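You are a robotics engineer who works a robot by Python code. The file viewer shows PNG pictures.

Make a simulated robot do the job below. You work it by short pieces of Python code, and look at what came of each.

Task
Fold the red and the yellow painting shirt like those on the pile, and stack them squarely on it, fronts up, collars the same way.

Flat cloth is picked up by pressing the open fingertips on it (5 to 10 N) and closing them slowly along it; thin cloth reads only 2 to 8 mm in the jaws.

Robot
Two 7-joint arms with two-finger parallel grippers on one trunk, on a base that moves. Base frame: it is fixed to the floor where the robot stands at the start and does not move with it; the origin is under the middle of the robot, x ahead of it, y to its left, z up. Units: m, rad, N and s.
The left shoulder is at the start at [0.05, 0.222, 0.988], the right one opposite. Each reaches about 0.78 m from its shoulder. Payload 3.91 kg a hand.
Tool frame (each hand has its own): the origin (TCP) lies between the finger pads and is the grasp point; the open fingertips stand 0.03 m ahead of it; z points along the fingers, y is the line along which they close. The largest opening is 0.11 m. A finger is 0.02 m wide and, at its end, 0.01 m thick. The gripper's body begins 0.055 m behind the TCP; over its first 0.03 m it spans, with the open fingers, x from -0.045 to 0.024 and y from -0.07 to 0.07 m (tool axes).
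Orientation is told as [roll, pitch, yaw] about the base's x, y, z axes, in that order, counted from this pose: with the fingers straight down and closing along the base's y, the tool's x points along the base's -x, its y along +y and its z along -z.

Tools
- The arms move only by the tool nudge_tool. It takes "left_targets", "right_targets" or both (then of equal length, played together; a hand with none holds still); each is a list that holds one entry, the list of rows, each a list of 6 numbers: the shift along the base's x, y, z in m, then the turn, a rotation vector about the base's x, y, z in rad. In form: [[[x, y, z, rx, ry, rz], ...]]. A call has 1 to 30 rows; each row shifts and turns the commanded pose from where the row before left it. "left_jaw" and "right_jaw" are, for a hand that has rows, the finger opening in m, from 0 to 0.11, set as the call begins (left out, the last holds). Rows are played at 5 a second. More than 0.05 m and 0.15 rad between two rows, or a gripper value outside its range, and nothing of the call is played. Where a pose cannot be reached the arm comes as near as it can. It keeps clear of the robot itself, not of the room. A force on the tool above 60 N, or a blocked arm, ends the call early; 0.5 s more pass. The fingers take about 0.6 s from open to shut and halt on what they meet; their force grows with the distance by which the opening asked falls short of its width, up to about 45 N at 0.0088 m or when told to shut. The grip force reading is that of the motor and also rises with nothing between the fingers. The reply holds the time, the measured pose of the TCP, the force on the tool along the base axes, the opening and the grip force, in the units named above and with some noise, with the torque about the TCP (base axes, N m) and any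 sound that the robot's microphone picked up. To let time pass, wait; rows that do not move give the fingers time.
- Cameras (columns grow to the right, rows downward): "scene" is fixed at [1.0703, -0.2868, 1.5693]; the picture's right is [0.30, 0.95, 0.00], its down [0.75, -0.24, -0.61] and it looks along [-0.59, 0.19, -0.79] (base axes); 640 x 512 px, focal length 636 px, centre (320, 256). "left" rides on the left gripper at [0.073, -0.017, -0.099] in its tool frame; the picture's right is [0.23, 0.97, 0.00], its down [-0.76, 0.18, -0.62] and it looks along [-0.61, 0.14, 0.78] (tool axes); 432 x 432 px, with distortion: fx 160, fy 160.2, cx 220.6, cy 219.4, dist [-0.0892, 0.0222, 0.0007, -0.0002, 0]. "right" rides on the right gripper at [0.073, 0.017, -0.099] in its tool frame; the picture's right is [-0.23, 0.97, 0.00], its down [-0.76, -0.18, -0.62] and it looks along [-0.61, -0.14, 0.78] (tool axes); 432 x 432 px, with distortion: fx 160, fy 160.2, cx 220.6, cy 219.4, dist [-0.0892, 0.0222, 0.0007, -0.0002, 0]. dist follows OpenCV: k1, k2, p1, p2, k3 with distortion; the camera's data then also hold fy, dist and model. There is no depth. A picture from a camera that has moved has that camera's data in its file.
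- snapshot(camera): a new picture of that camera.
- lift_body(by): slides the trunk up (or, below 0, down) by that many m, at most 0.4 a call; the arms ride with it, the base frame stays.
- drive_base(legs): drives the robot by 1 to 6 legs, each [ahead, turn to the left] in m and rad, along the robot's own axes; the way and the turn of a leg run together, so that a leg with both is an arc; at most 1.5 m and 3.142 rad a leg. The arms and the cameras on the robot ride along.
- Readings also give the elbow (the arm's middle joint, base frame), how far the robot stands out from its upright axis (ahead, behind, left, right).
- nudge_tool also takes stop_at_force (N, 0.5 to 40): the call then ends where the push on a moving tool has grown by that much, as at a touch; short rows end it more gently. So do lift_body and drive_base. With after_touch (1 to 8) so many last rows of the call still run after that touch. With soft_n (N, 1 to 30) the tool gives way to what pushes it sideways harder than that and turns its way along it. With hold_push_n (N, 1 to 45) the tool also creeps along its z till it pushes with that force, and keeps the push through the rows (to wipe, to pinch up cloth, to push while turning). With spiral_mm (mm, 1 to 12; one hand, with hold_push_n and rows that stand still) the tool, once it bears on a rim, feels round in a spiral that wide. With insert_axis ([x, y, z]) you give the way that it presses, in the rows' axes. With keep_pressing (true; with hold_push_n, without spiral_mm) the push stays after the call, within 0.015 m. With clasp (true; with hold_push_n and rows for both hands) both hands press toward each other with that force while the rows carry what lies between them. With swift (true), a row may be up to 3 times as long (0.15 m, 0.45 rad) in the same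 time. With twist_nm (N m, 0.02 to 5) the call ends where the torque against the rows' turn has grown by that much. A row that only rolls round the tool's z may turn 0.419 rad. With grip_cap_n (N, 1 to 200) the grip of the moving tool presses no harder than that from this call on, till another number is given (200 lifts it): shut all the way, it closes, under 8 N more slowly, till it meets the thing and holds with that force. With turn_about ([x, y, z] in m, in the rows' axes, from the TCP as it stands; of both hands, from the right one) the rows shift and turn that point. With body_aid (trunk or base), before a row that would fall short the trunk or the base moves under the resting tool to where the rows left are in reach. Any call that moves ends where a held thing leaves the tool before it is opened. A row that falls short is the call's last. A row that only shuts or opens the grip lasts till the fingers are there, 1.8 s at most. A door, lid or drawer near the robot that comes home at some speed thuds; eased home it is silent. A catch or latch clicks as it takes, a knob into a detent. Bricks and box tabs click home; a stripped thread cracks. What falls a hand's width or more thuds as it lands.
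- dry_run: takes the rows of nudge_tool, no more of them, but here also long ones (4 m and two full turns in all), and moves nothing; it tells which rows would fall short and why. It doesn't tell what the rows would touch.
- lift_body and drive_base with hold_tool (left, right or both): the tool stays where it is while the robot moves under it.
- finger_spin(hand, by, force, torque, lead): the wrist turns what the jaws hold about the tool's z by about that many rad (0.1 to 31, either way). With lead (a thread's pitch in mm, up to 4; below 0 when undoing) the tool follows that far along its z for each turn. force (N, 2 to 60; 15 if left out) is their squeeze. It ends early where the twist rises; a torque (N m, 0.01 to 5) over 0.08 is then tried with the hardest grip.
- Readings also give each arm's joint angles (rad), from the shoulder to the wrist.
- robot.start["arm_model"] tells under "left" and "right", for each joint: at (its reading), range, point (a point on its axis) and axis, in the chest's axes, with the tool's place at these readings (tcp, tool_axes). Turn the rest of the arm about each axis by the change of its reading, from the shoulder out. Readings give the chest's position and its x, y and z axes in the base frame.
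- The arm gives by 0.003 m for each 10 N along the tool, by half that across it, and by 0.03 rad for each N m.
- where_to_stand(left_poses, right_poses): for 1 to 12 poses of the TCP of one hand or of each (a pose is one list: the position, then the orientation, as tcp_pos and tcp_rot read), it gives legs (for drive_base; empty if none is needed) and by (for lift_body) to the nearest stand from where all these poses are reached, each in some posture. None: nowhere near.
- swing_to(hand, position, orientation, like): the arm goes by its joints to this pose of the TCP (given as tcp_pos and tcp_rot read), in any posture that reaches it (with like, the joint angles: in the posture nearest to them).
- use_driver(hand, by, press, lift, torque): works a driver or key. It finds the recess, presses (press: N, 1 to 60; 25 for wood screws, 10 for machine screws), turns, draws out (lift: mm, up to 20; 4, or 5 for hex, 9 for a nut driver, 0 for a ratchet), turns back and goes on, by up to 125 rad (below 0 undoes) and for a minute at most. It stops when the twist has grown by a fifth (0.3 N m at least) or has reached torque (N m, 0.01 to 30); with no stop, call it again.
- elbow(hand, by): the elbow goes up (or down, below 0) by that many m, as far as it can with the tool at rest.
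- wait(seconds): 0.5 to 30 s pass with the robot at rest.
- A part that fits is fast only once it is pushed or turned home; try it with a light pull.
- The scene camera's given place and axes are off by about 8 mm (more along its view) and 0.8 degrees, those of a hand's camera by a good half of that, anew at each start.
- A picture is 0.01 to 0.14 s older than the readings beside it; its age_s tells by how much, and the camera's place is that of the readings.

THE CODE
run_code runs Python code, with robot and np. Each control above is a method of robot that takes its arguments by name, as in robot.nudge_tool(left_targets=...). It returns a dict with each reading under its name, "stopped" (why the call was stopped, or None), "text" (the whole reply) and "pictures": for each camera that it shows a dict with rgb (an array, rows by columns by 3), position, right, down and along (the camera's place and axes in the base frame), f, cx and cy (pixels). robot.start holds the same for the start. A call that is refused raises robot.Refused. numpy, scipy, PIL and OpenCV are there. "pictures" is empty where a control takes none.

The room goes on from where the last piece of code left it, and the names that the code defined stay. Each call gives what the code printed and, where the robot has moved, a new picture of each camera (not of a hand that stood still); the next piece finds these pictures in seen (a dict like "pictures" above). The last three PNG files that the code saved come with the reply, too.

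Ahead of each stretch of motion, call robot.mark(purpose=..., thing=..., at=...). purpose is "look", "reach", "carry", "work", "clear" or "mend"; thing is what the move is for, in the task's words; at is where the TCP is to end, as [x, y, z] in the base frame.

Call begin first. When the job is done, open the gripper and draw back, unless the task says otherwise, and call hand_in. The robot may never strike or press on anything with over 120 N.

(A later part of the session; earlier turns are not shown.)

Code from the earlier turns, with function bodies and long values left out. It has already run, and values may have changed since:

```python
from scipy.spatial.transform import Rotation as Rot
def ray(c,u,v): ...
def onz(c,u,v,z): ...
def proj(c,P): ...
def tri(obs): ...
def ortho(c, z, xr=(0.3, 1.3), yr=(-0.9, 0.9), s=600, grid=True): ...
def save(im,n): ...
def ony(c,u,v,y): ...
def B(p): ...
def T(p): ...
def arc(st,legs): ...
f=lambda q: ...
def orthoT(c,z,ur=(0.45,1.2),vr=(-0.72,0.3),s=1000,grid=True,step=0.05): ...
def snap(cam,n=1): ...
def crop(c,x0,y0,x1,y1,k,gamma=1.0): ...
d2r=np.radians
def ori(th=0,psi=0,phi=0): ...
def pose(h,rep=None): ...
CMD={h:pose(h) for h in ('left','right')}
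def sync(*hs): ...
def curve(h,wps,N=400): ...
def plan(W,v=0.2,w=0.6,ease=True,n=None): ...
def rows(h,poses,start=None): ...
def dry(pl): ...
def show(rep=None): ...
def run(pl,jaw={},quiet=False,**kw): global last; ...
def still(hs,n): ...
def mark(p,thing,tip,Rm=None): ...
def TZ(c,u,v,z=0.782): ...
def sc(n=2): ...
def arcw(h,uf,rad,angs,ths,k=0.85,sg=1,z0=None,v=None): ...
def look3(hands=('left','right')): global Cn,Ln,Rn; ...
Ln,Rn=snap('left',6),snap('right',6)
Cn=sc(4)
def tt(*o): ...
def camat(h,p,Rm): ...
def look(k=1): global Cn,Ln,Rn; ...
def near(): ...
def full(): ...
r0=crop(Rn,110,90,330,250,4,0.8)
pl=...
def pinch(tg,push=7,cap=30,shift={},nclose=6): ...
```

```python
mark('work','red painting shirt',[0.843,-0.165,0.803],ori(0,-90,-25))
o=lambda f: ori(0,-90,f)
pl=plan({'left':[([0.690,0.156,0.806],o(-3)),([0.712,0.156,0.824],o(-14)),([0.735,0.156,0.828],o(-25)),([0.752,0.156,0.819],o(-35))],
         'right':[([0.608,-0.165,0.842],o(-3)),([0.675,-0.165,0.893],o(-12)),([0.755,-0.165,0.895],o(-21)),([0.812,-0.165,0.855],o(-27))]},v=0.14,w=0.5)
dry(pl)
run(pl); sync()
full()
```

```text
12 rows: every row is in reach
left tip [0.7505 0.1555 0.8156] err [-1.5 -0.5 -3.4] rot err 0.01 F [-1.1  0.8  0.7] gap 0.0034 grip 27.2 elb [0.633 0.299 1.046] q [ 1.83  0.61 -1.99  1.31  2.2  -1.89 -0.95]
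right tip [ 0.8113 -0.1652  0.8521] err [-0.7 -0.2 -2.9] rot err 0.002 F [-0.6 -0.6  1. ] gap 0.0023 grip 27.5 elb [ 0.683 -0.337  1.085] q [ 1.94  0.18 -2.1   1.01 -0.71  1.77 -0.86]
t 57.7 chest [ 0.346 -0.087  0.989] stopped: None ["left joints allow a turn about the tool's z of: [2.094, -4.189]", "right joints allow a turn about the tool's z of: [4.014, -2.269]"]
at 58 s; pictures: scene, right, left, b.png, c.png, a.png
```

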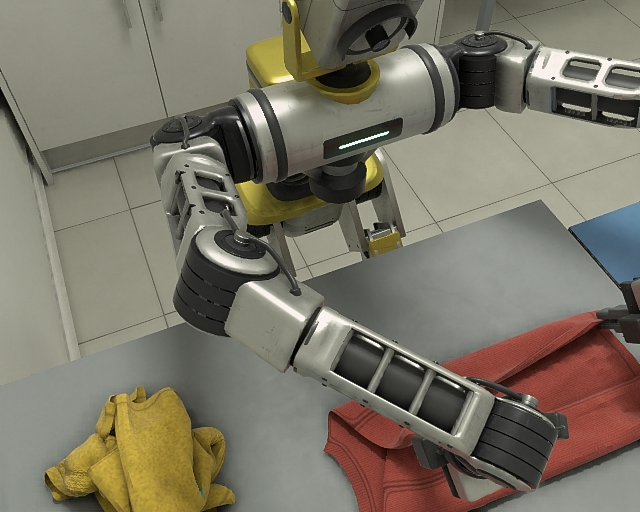

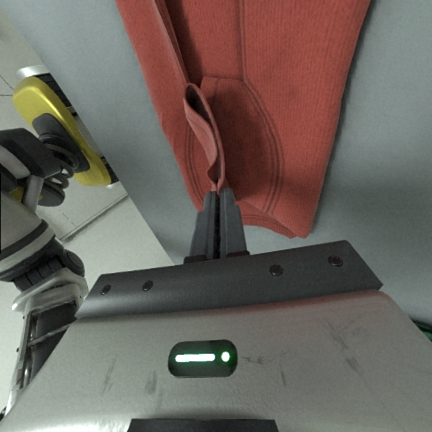

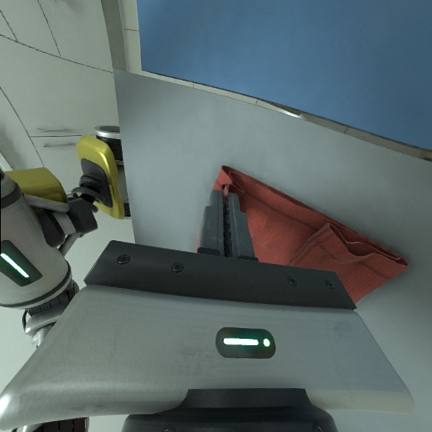

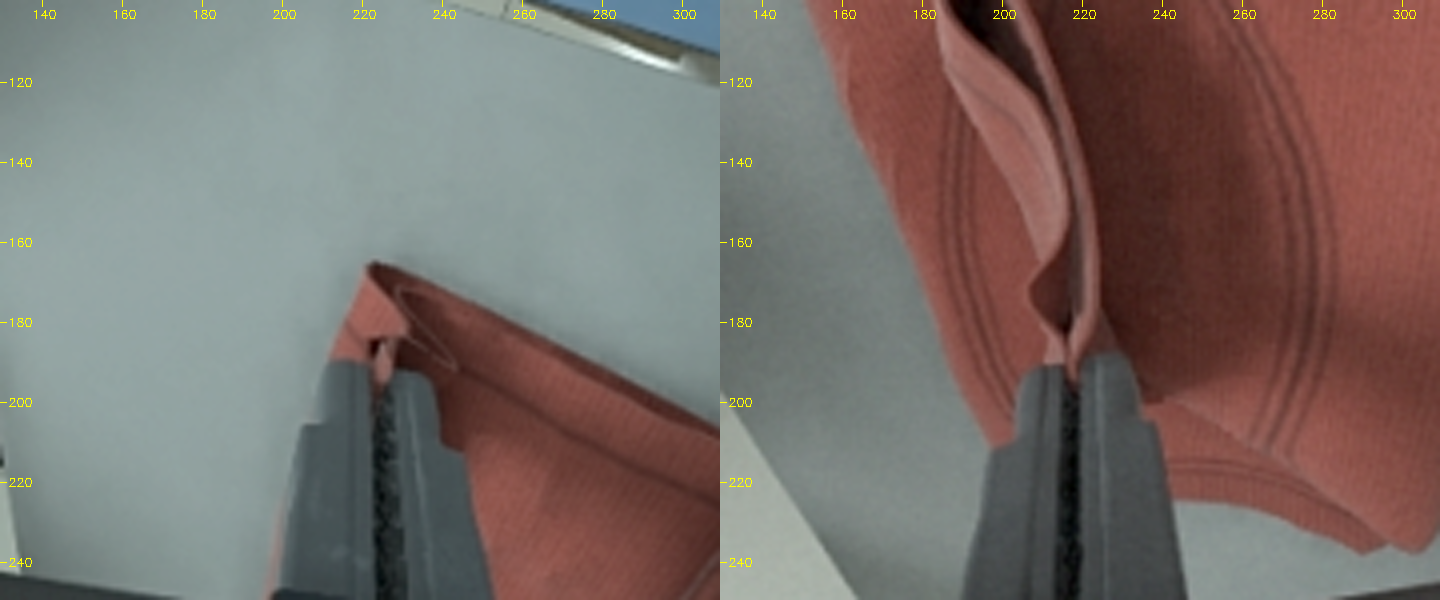

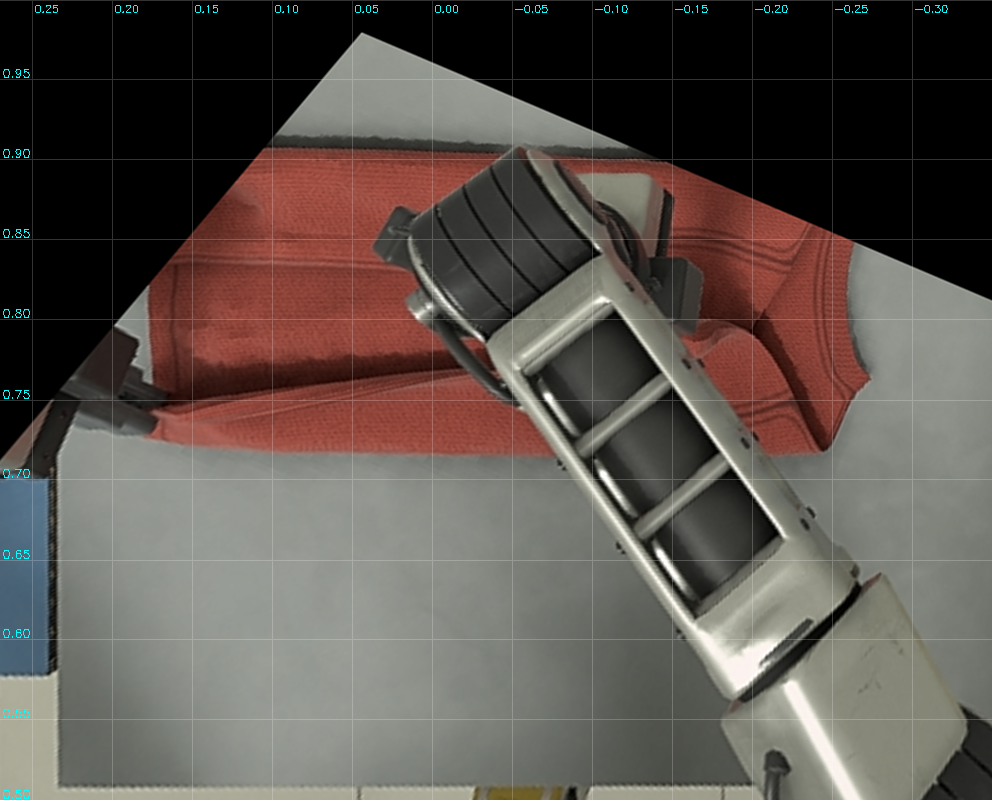

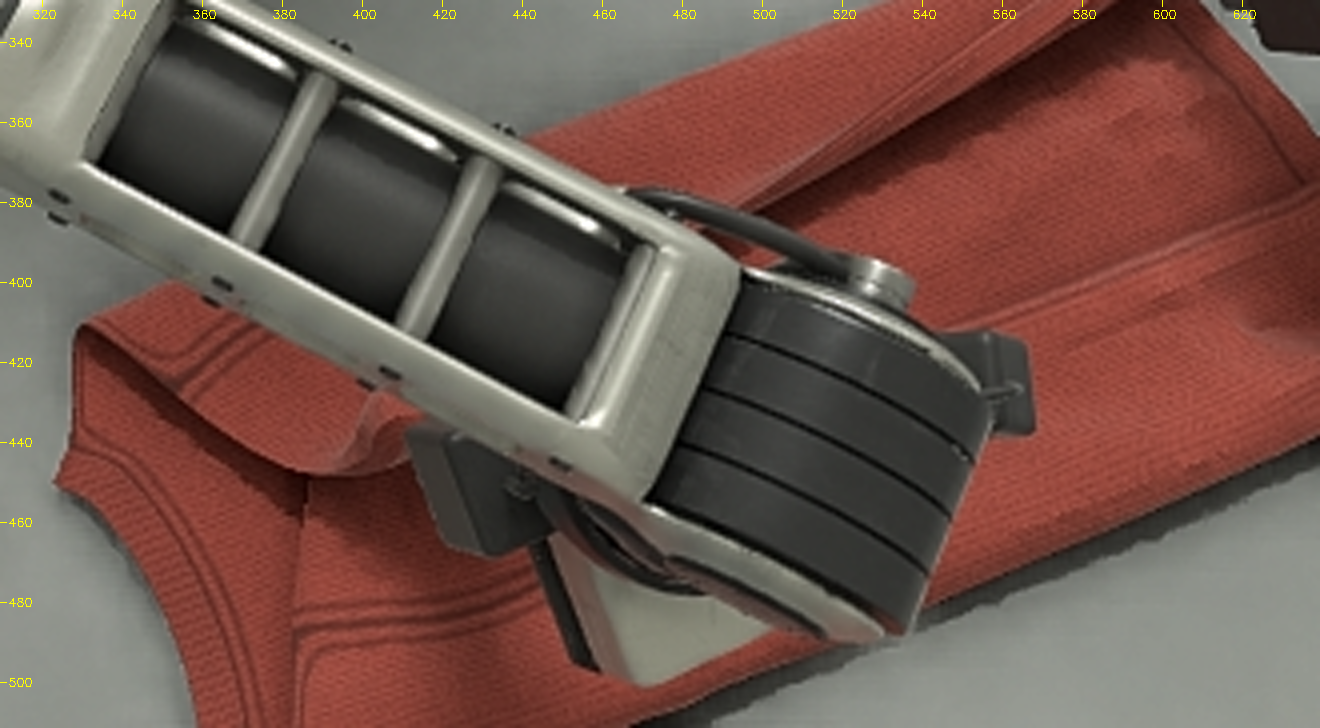

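```python
pl=plan({'left':[([0.757,0.156,0.807],o(-35)),([0.760,0.156,0.797],o(-35))],
         'right':[([0.828,-0.165,0.832],o(-28)),([0.838,-0.165,0.808],o(-28))]},v=0.08,w=0.4)
dry(pl); run(pl,quiet=True)
mark('clear','red painting shirt',[0.875,-0.165,0.83],o(-10))
pl=plan({'left':[([0.775,0.156,0.80],o(-30)),([0.795,0.156,0.797],o(-20)),([0.815,0.156,0.80],o(-10)),([0.83,0.156,0.83],o(0))],
         'right':[([0.852,-0.165,0.812],o(-24)),([0.868,-0.165,0.808],o(-17)),([0.885,-0.165,0.810],o(-9)),([0.895,-0.165,0.84],o(0))]},v=0.08,w=0.5)
pl={h:[CMD[h]]+pl[h] for h in pl}
dry(pl); run(pl,jaw={'left':0.014,'right':0.014})
full()
```

```text
5 rows: every row is in reach
9 rows: every row is in reach
left tip [0.8307 0.1564 0.8301] err [0.7 0.4 0.1] rot err 0.004 F [-0.4  1.5 -1.5] gap 0.0135 grip 0.0 elb [0.602 0.33  1.072] q [ 1.97  0.74 -1.96  1.55  1.87 -1.48 -0.86]
right tip [ 0.8951 -0.1649  0.8399] err [ 0.1  0.1 -0.1] rot err 0.003 F [ 0.4  0.8 -1.5] gap 0.0143 grip 0.1 elb [ 0.673 -0.346  1.107] q [ 2.02  0.2  -2.16  1.12 -0.95  1.36 -0.83]
t 61.9 chest [ 0.346 -0.087  0.989] stopped: None ["left joints allow a turn about the tool's z of: [2.094, -4.014]", "right joints allow a turn about the tool's z of: [4.014, -2.269]"]
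at 62 s; pictures: scene, right, left, b.png, c.png, a.png
```

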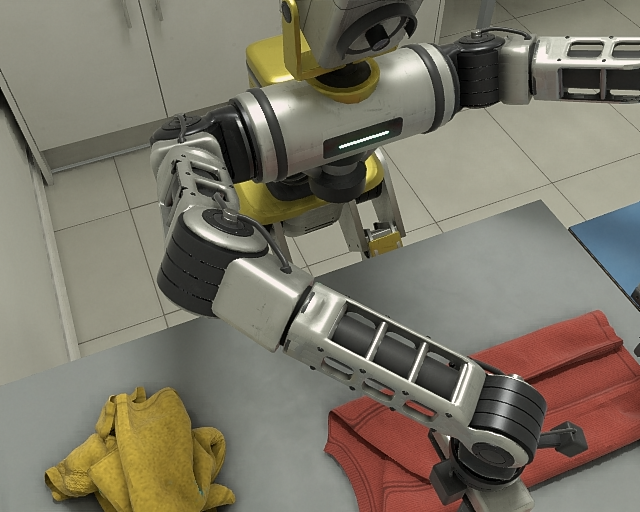

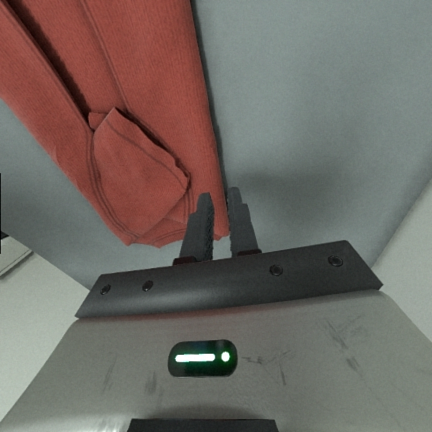

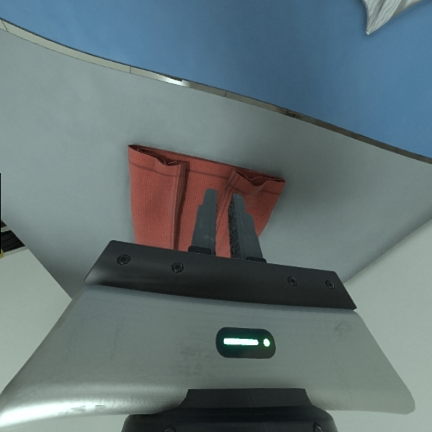

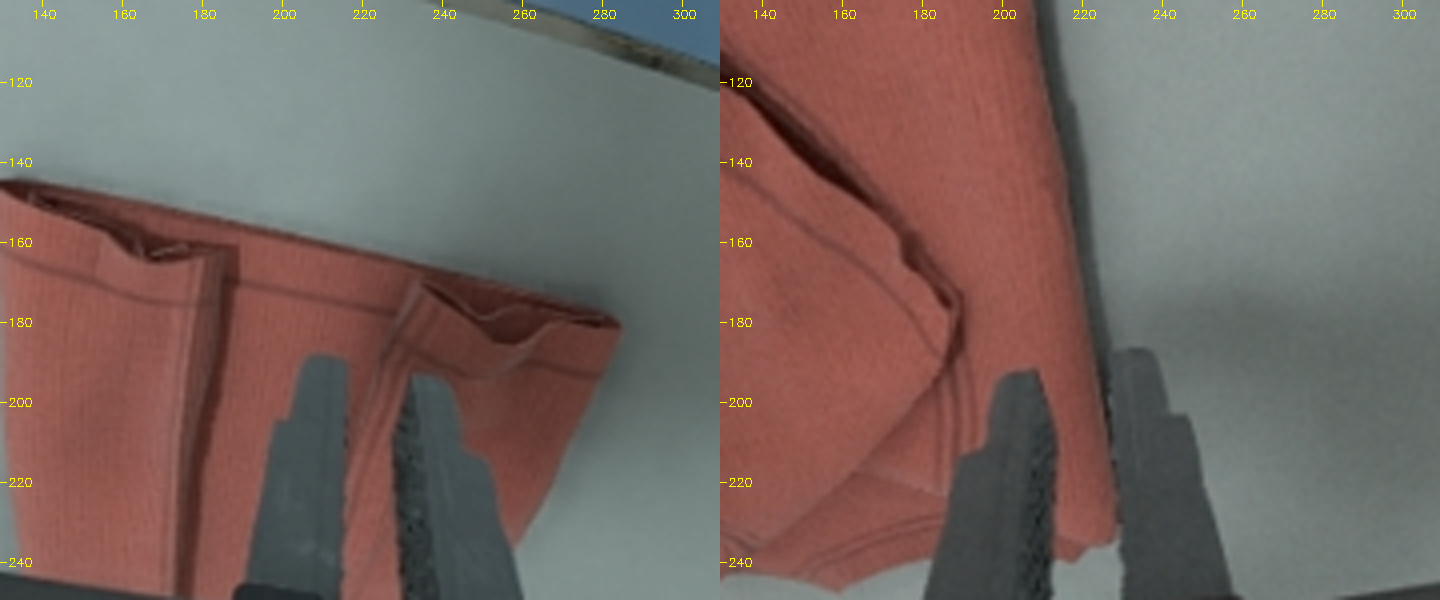

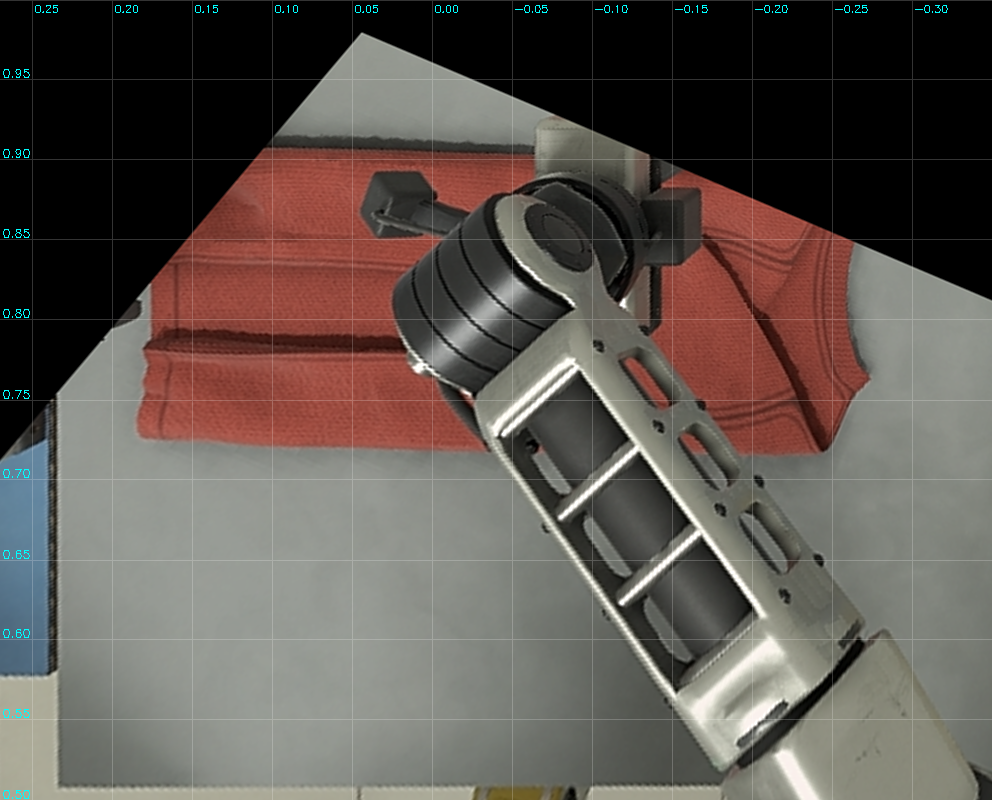

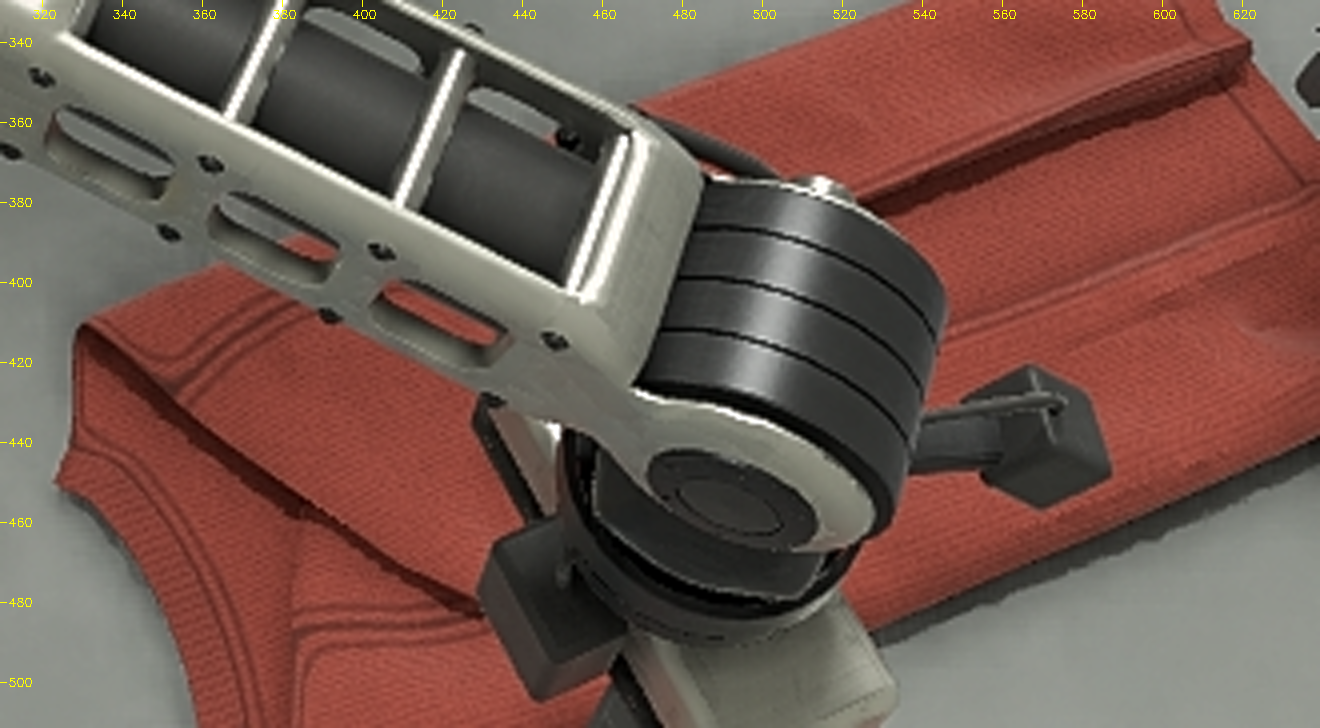

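```python
def orix(th,ph): return Rot.from_euler('x',d2r(ph)).as_matrix()@ori(th)
mark('reach','red painting shirt',[0.811,0.16,0.783],orix(8,-3))
pl=plan({'left':[([0.822,0.158,0.835],ori(4,-45)),([0.811,0.160,0.806],orix(8,-3))],
         'right':[([0.905,-0.33,0.93],ori(15,-50)),([0.92,-0.51,0.97],ori(35,-10))]},v=0.2,w=0.72)
dry(pl); run(pl,jaw={'left':0.036,'right':0.055})
look();Rn=snap('right',6);PILE=Rn
save(orthoT(Ln,0.786,(0.68,0.94),(0.06,0.24),3000,step=0.02),'a.png')
save(orthoT(Rn,0.808,(0.82,1.18),(-0.69,-0.33),2200,step=0.02),'b.png')
save(orthoT(Cn,0.786,(0.5,1.0),(-0.35,0.27),1600),'c.png')
```

```text
13 rows: every row is in reach
left tip [0.8117 0.1611 0.8061] err [0.7 1.1 0.1] rot err 0.002 F [0.2 1.3 0.1] gap 0.0356 grip 0.1 elb [0.568 0.36  1.078] q [ 2.07  0.88 -2.11  1.81  1.78 -1.23  0.81]
right tip [ 0.9206 -0.5108  0.9703] err [ 0.6 -0.8  0.3] rot err 0.003 F [-0.5  2.2 -1. ] gap 0.0543 grip 0.0 elb [ 0.524 -0.561  1.089] q [ 2.35  1.09 -2.13  1.46 -1.55  1.23 -2.61]
t 65.0 chest [ 0.346 -0.087  0.99 ] stopped: None ["left joints allow a turn about the tool's z of: [3.84, -2.269]", "right joints allow a turn about the tool's z of: [5.585, -0.349]"]
at 65 s; pictures: scene, right, left, a.png, b.png, c.png
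```

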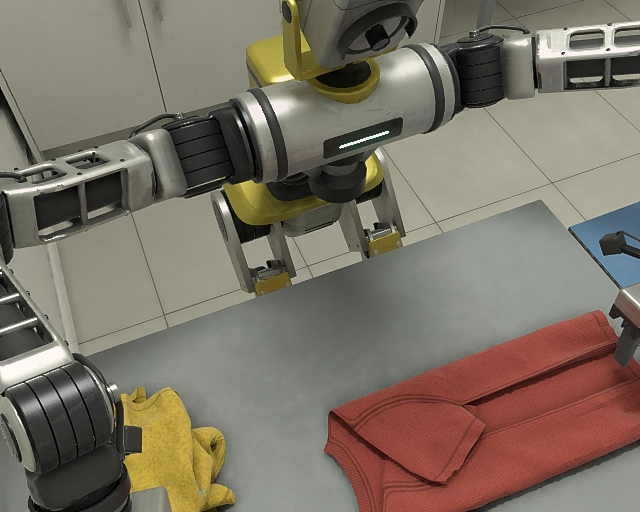

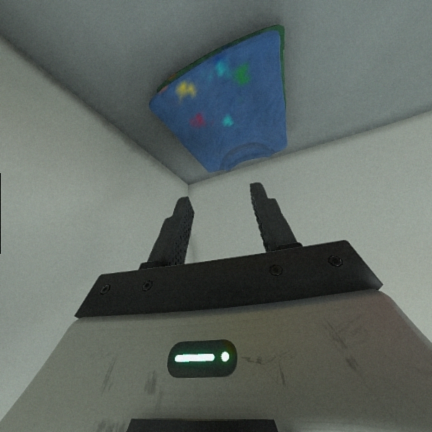

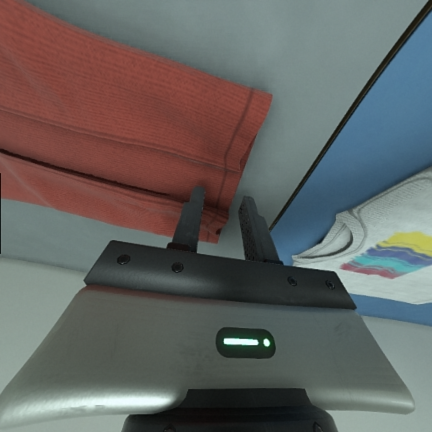

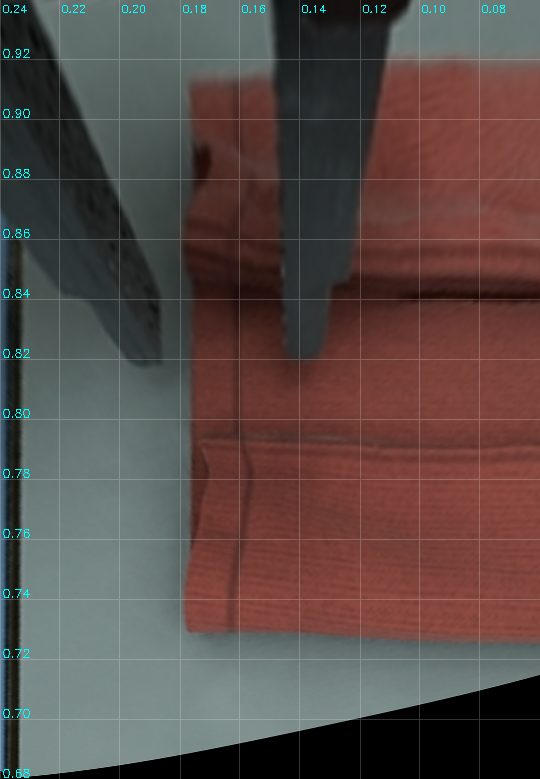

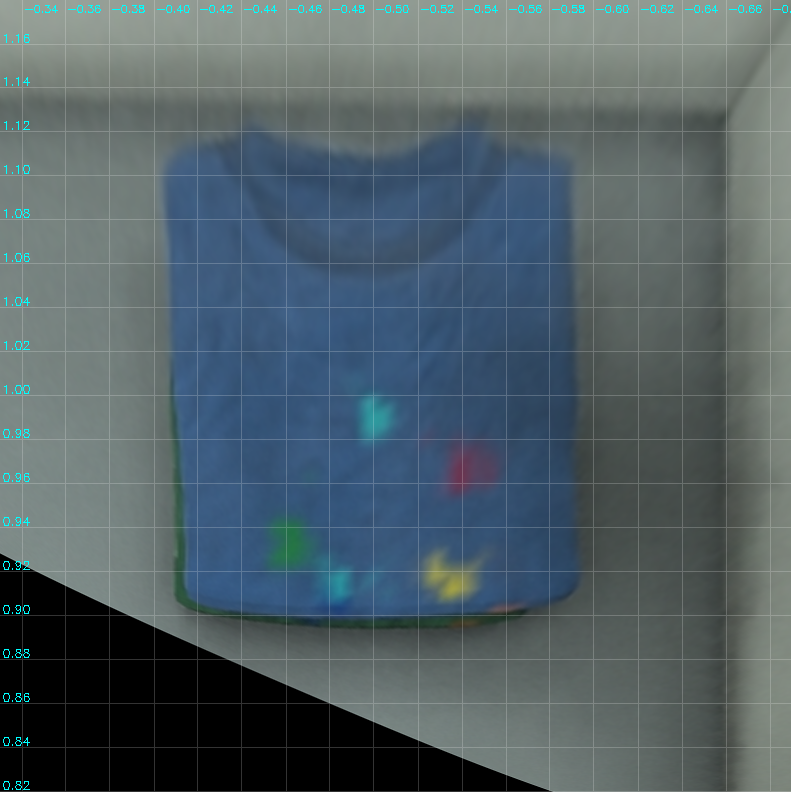

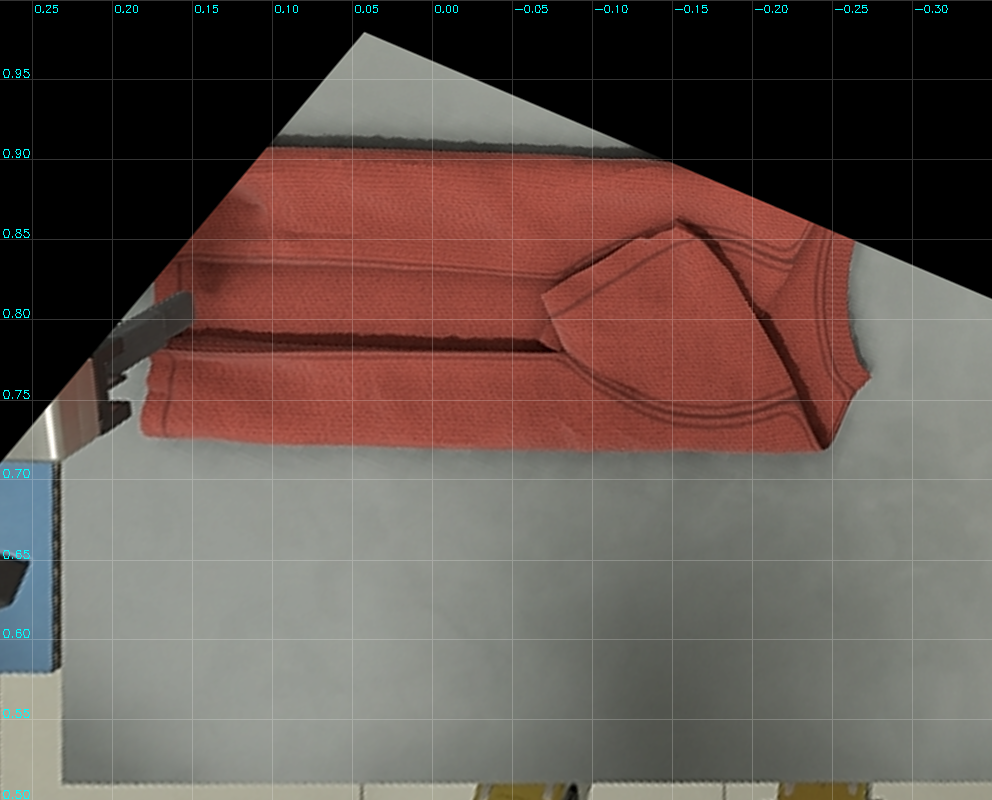

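```python
pinch({'left':[0.816,0.163,0.787]})
look();near();save(orthoT(Cn,0.786,(0.5,1.0),(-0.35,0.27),1600),'c.png')
```

```text
left tip [0.8181 0.1634 0.7826] err [ 2.1  0.4 -4.4] rot err 0.009 F [-2.   2.4  9. ] gap 0.0356 grip 0.0 elb [0.575 0.358 1.068] q [ 2.01  0.87 -2.12  1.78  1.74 -1.18  0.8 ]
right tip [ 0.9199 -0.5102  0.9707] err [-0.1 -0.2  0.7] rot err 0.003 F [-0.3  1.4 -1.4] gap 0.0543 grip 0.0 elb [ 0.524 -0.561  1.089] q [ 2.35  1.09 -2.13  1.47 -1.56  1.23 -2.61]
t 66.9 chest [ 0.346 -0.087  0.99 ] stopped: None ["left joints allow a turn about the tool's z of: [3.84, -2.269]"]
left tip [0.8185 0.1628 0.7831] err [ 0.4 -0.6  0.5] rot err 0.011 F [ 0.5 -0.3  7.1] gap 0.0039 grip 27.1 elb [0.574 0.359 1.066] q [ 2.01  0.88 -2.12  1.79  1.74 -1.18  0.8 ]
right tip [ 0.92   -0.5104  0.9706] err [-0.  -0.4  0.6] rot err 0.003 F [-0.4  1.3 -1.2] gap 0.0543 grip 0.1 elb [ 0.524 -0.561  1.089] q [ 2.35  1.09 -2.13  1.47 -1.56  1.23 -2.61]
t 69.5 chest [ 0.346 -0.087  0.99 ] stopped: None ["left joints allow a turn about the tool's z of: [3.84, -2.269]"]
at 70 s; pictures: scene, left, b.png, c.png
```

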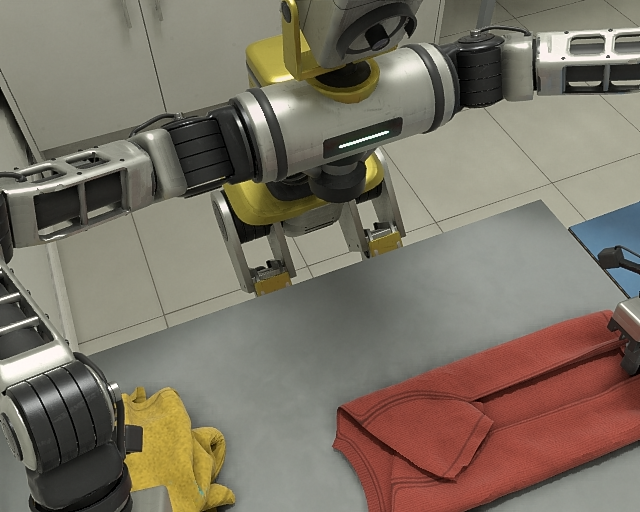

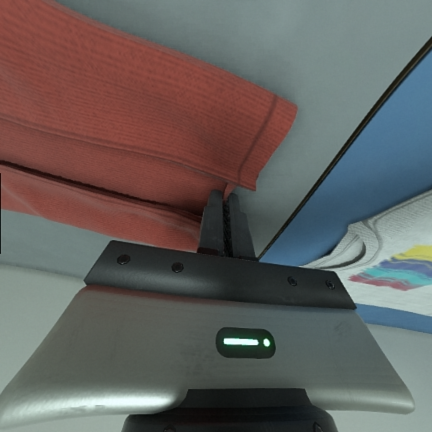

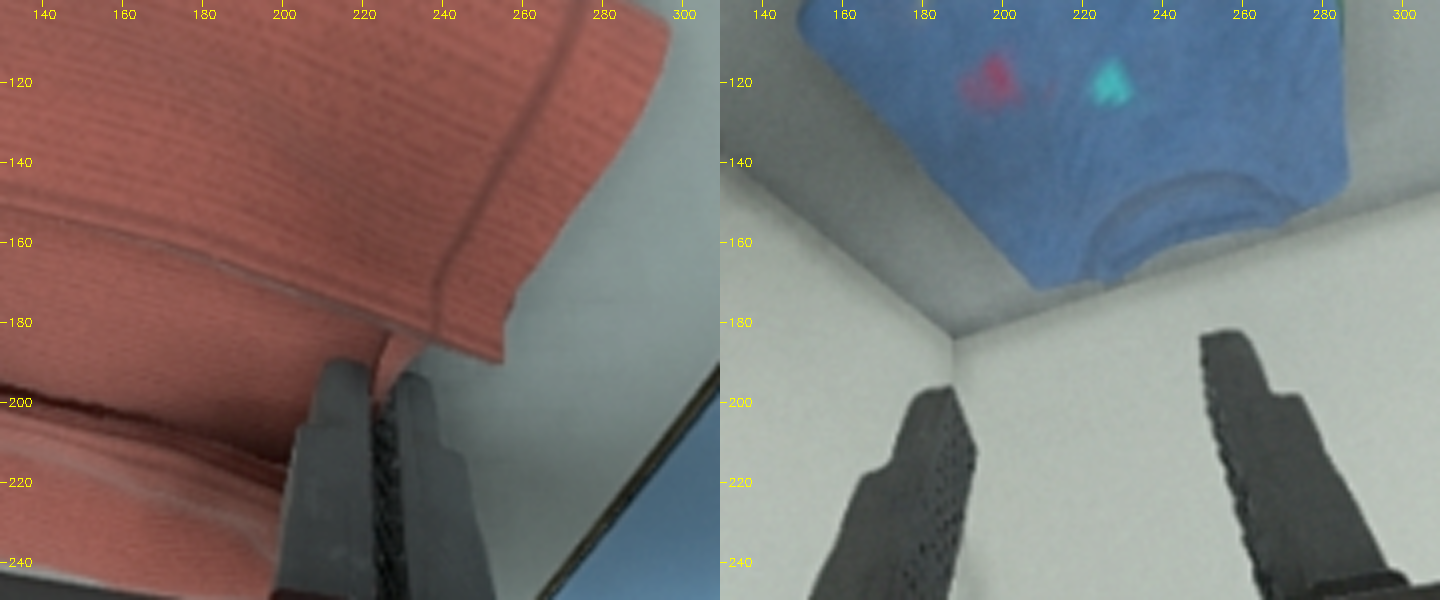

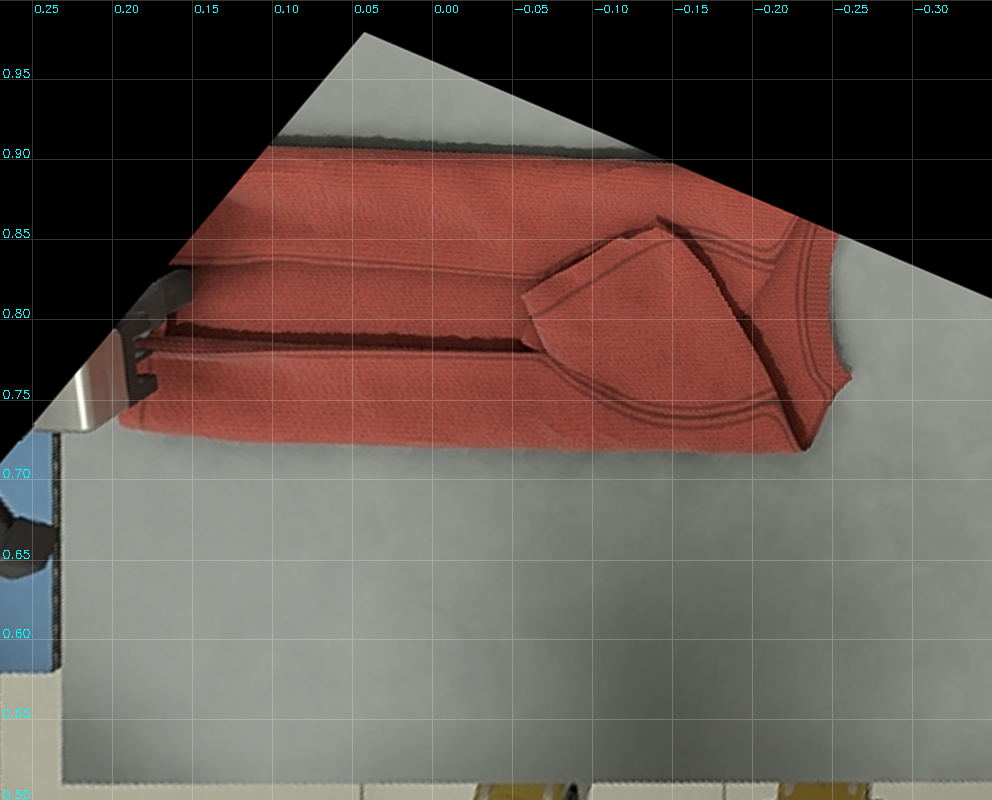

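```python
mark('work','red painting shirt',[0.808,-0.208,0.808],orix(8,15))
wp=[([0.8185-0.011*a/180,-0.025+0.187*np.cos(d2r(a)),0.786+0.16*np.sin(d2r(a))],orix(8,f)) for a,f in zip([20,45,70,95,120,145],[0,8,18,26,28,24])]
pl=plan({'left':wp},v=0.16,w=0.5); dry(pl); run(pl); sync()
look();save(crop(Cn,310,280,640,512,4),'a.png');save(orthoT(Cn,0.786,(0.5,1.0),(-0.35,0.27),1600),'c.png')
```

```text
15 rows: left hand would fall short: row 14, 15 (row 14: joint 2, 6 at its end (1 is at the shoulder); short by 0.018 m and 0.017 rad; no clear posture reaches the last pose from here; it does with the base 0.1 m ahead and 0.0 to the left; it does with the tool turned by [-0.262, -0.017, -0.035] rad about the base axes; with body_aid the robot looks for a place from which the rows are in reach)
left tip [ 0.8093 -0.1542  0.8956] err [-0.4 24.  17.9] rot err 0.031 F [ 0.9  0.1 -0.3] gap 0.0036 grip 24.6 elb [0.65  0.007 1.06 ] q [ 1.84 -0.41 -1.58  0.78  1.5  -2.01  1.05]
right tip [ 0.9203 -0.5101  0.9705] err [ 0.3 -0.1  0.5] rot err 0.003 F [-0.9  1.2 -2. ] gap 0.0543 grip 0.1 elb [ 0.524 -0.561  1.089] q [ 2.35  1.09 -2.13  1.46 -1.56  1.23 -2.61]
t 73.2 chest [ 0.346 -0.087  0.989] stopped: None ['left hand out of reach, approached as far as the arm can: row 14 (row 14: joint 2, 6 at its end (1 is at the shoulder); short by 0.018 m and 0.017 rad)', "left joints allow a turn about the tool's z of: [4.014, -1.92]"]
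at 73 s; pictures: scene, left, a.png, c.png
```

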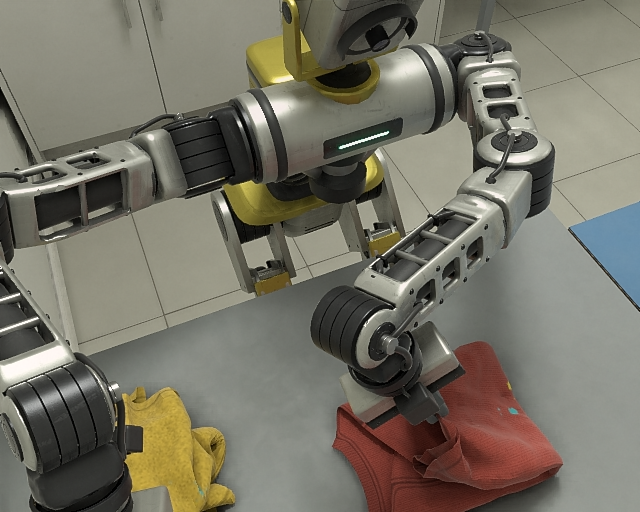

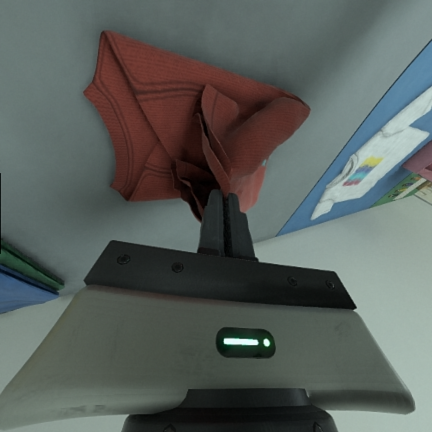

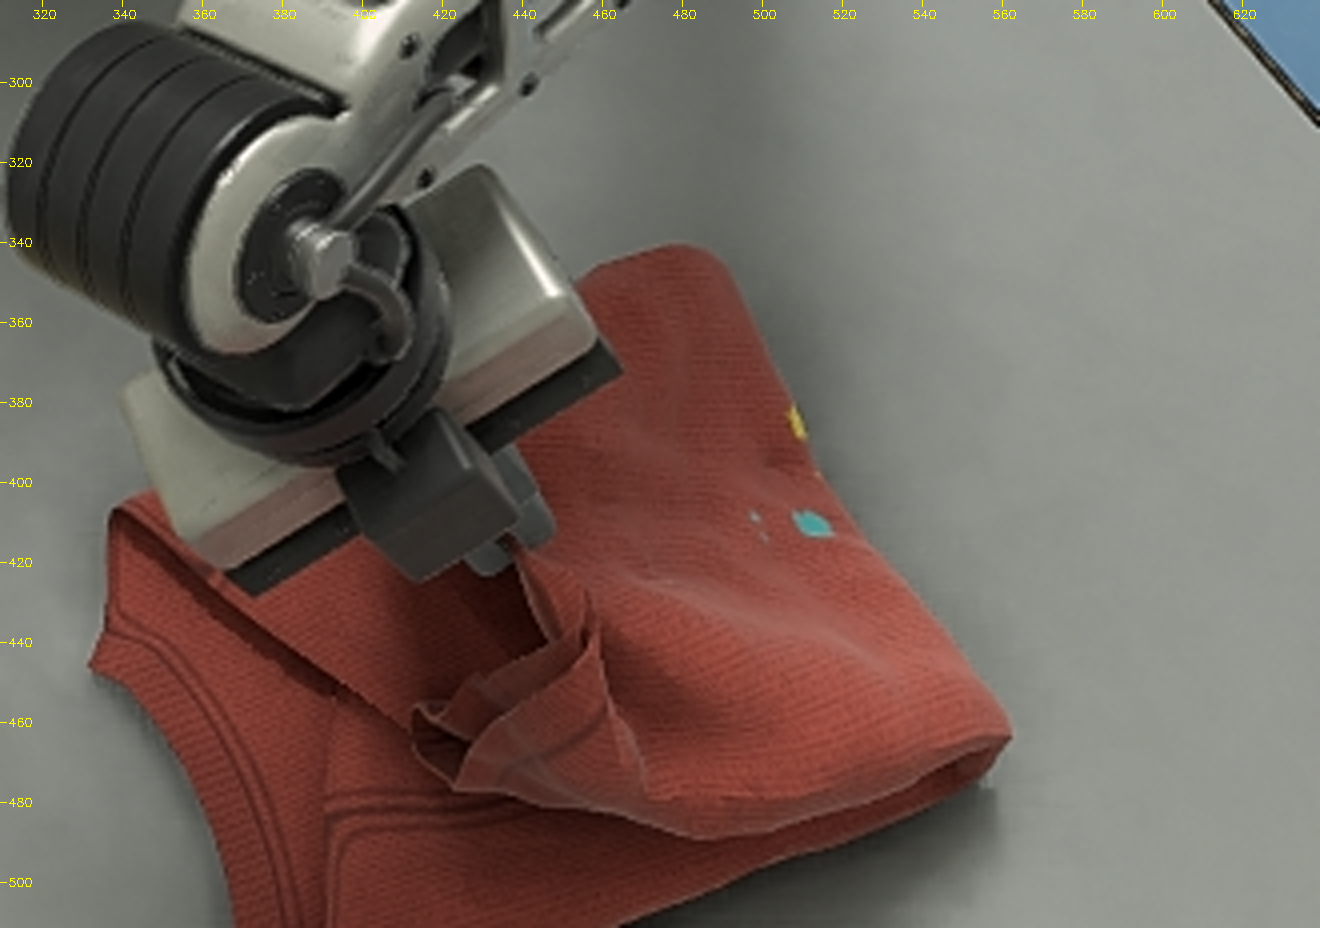

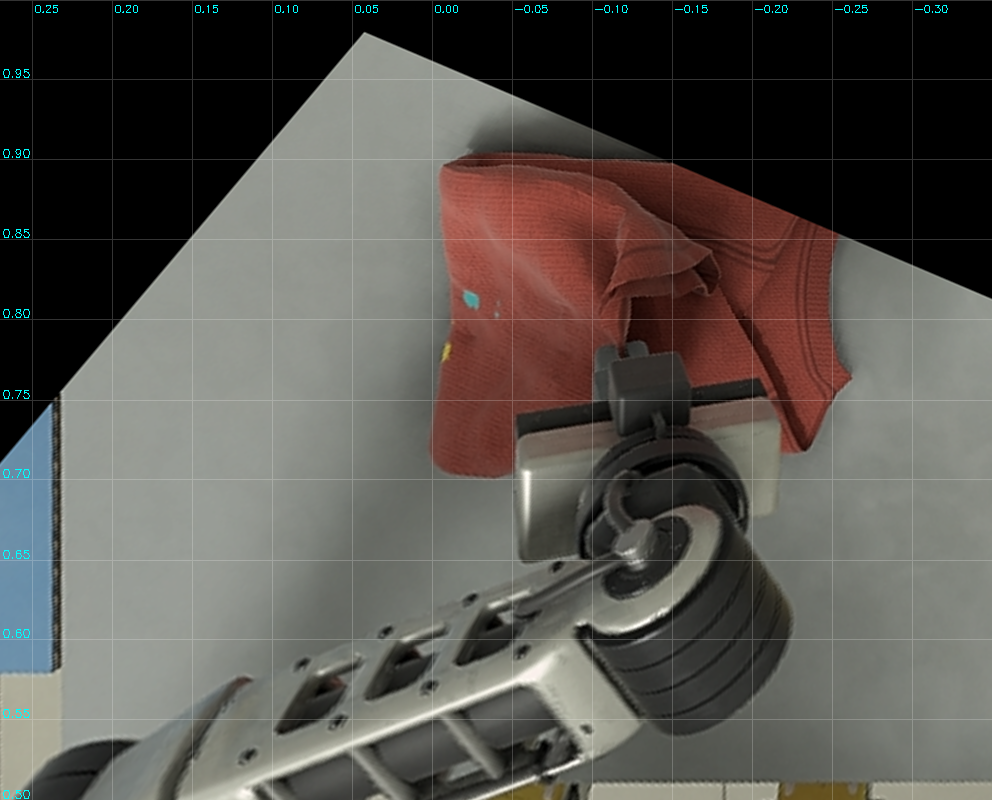

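```python
print(robot.dry_run(left_targets=[[[0,0,0,0,0,0]]])['text'])
show()
for th,ph in [(8,10),(8,0),(8,-10)]:
    dry(plan({'left':[([0.808,-0.19,0.86],orix(th,(ph+22)/2)),([0.807,-0.208,0.81],orix(th,ph))]},v=0.1,w=0.5))
Ln=snap('left',6);Cn=sc(4)
save(crop(Ln,70,20,330,250,4,0.75),'b.png')
save(crop(Cn,380,380,580,512,6,0.8),'a.png')
```

```text
every row is in reach
left tip [ 0.8093 -0.1542  0.8956] err [0. 0. 0.] rot err 0.0 F [ 0.9  0.1 -0.3] gap 0.0036 grip 24.6 elb [0.65  0.007 1.06 ] q [ 1.84 -0.41 -1.58  0.78  1.5  -2.01  1.05]
right tip [ 0.9203 -0.5101  0.9705] err [0. 0. 0.] rot err 0.0 F [-0.9  1.2 -2. ] gap 0.0543 grip 0.1 elb [ 0.524 -0.561  1.089] q [ 2.35  1.09 -2.13  1.46 -1.56  1.23 -2.61]
t 73.2 chest [ 0.346 -0.087  0.989] stopped: None ['left hand out of reach, approached as far as the arm can: row 14 (row 14: joint 2, 6 at its end (1 is at the shoulder); short by 0.018 m and 0.017 rad)', "left joints allow a turn about the tool's z of: [4.014, -1.92]"]
7 rows: left hand would fall short: row 2 (row 2: joint 2 at its end (1 is at the shoulder); short by 0.009 m and 0.017 rad; another posture of the arm reaches the last pose; with body_aid the robot looks for a place from which the rows are in reach)
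7 rows: every row is in reach
8 rows: every row is in reach
at 73 s; pictures: scene, b.png, a.png
```

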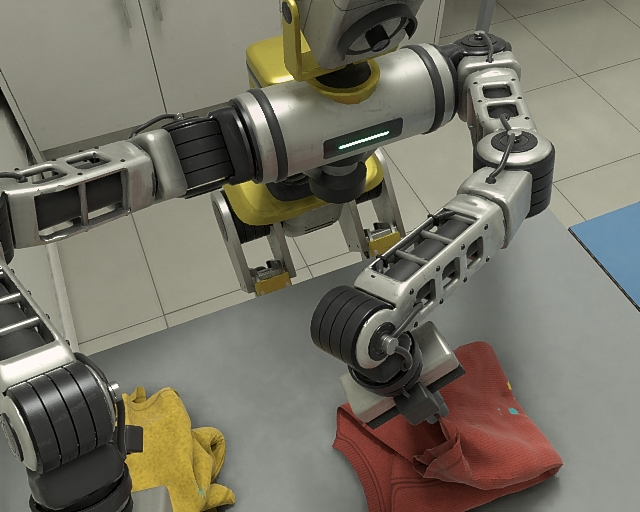

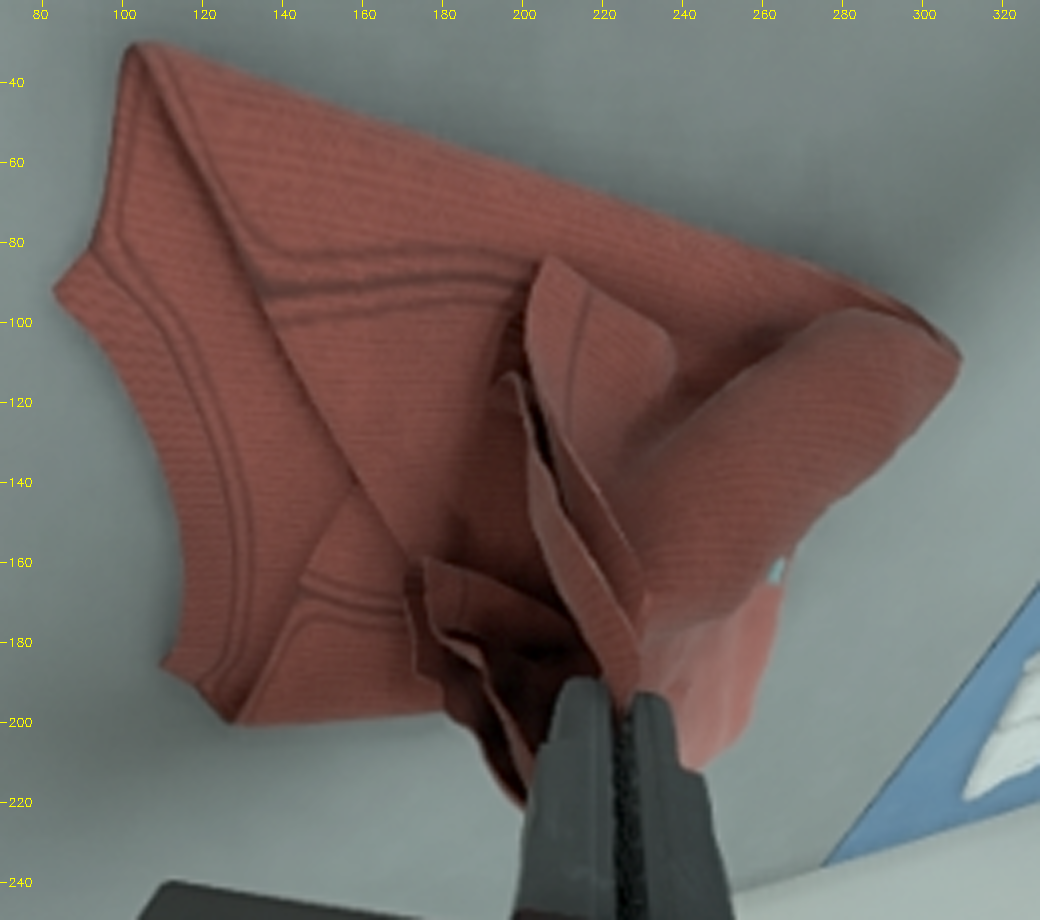

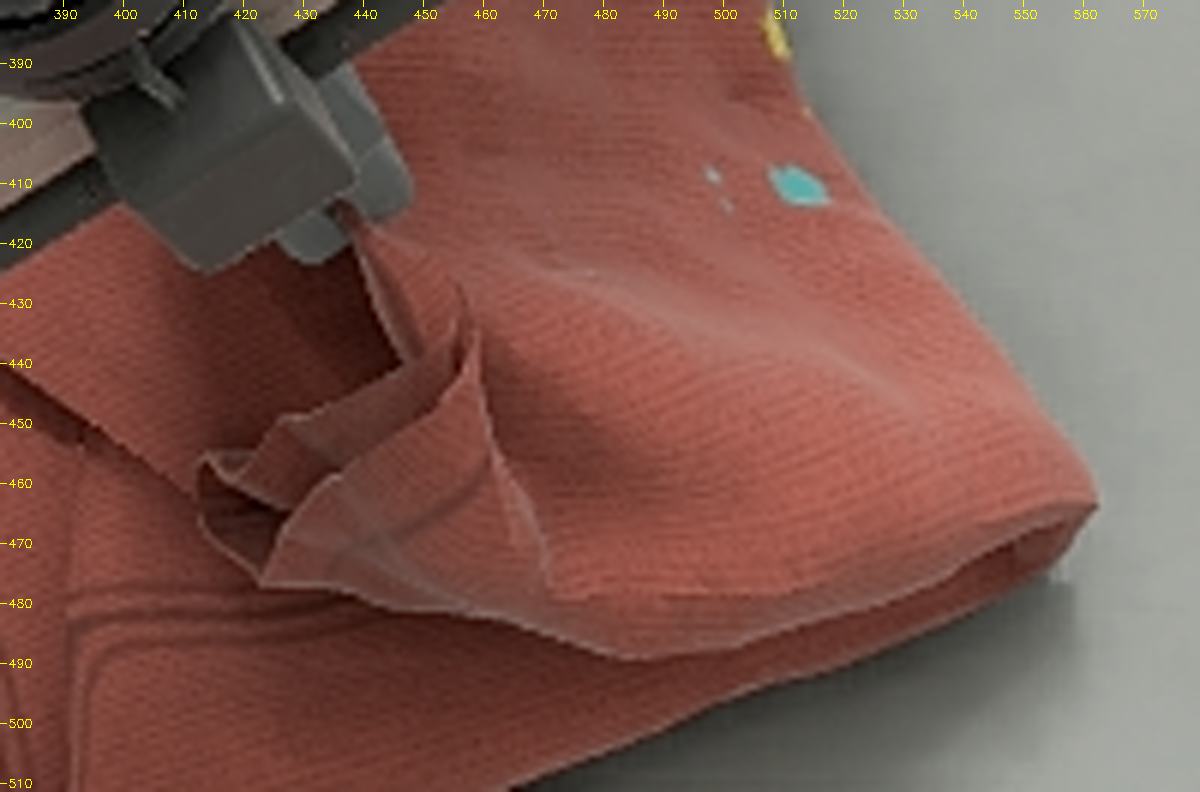

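```python
def go(pl,jaw={},**kw):
    n=len(next(iter(pl.values())))
    idx=list(range(n)) if n<=30 else list(np.linspace(0,n-1,30).round().astype(int))
    t=robot.dry_run(**{h+'_targets':[rows(h,[ps[i] for i in idx]).tolist()] for h,ps in pl.items()})['text']
    if 'every row is in reach' not in t: raise RuntimeError('not run: '+t)
    return run(pl,jaw,**kw)
go(plan({'left':[([0.808,-0.19,0.862],orix(8,11)),([0.807,-0.206,0.812],orix(8,1))]},v=0.08,w=0.5))
look();save(crop(Ln,70,20,380,250,4,0.75),'b.png');save(crop(Cn,310,280,640,512,4),'a.png');save(orthoT(Cn,0.795,(0.62,0.98),(-0.33,0.07),2500,step=0.02),'c.png')
```

```text
left tip [ 0.8068 -0.2056  0.8117] err [-0.2  0.4 -0.3] rot err 0.007 F [0.9 0.5 0.5] gap 0.0034 grip 25.0 elb [0.678 0.06  1.016] q [ 1.66 -0.22 -1.55  1.1   1.51 -1.6   1.28]
right tip [ 0.9204 -0.51    0.9704] err [ 0.1  0.1 -0.1] rot err 0.0 F [-1.3  0.9 -1.4] gap 0.0543 grip 0.1 elb [ 0.524 -0.561  1.089] q [ 2.35  1.09 -2.13  1.47 -1.56  1.23 -2.61]
t 75.5 chest [ 0.346 -0.087  0.989] stopped: None ["left joints allow a turn about the tool's z of: [4.189, -1.745]"]
at 76 s; pictures: scene, left, b.png, a.png, c.png
```

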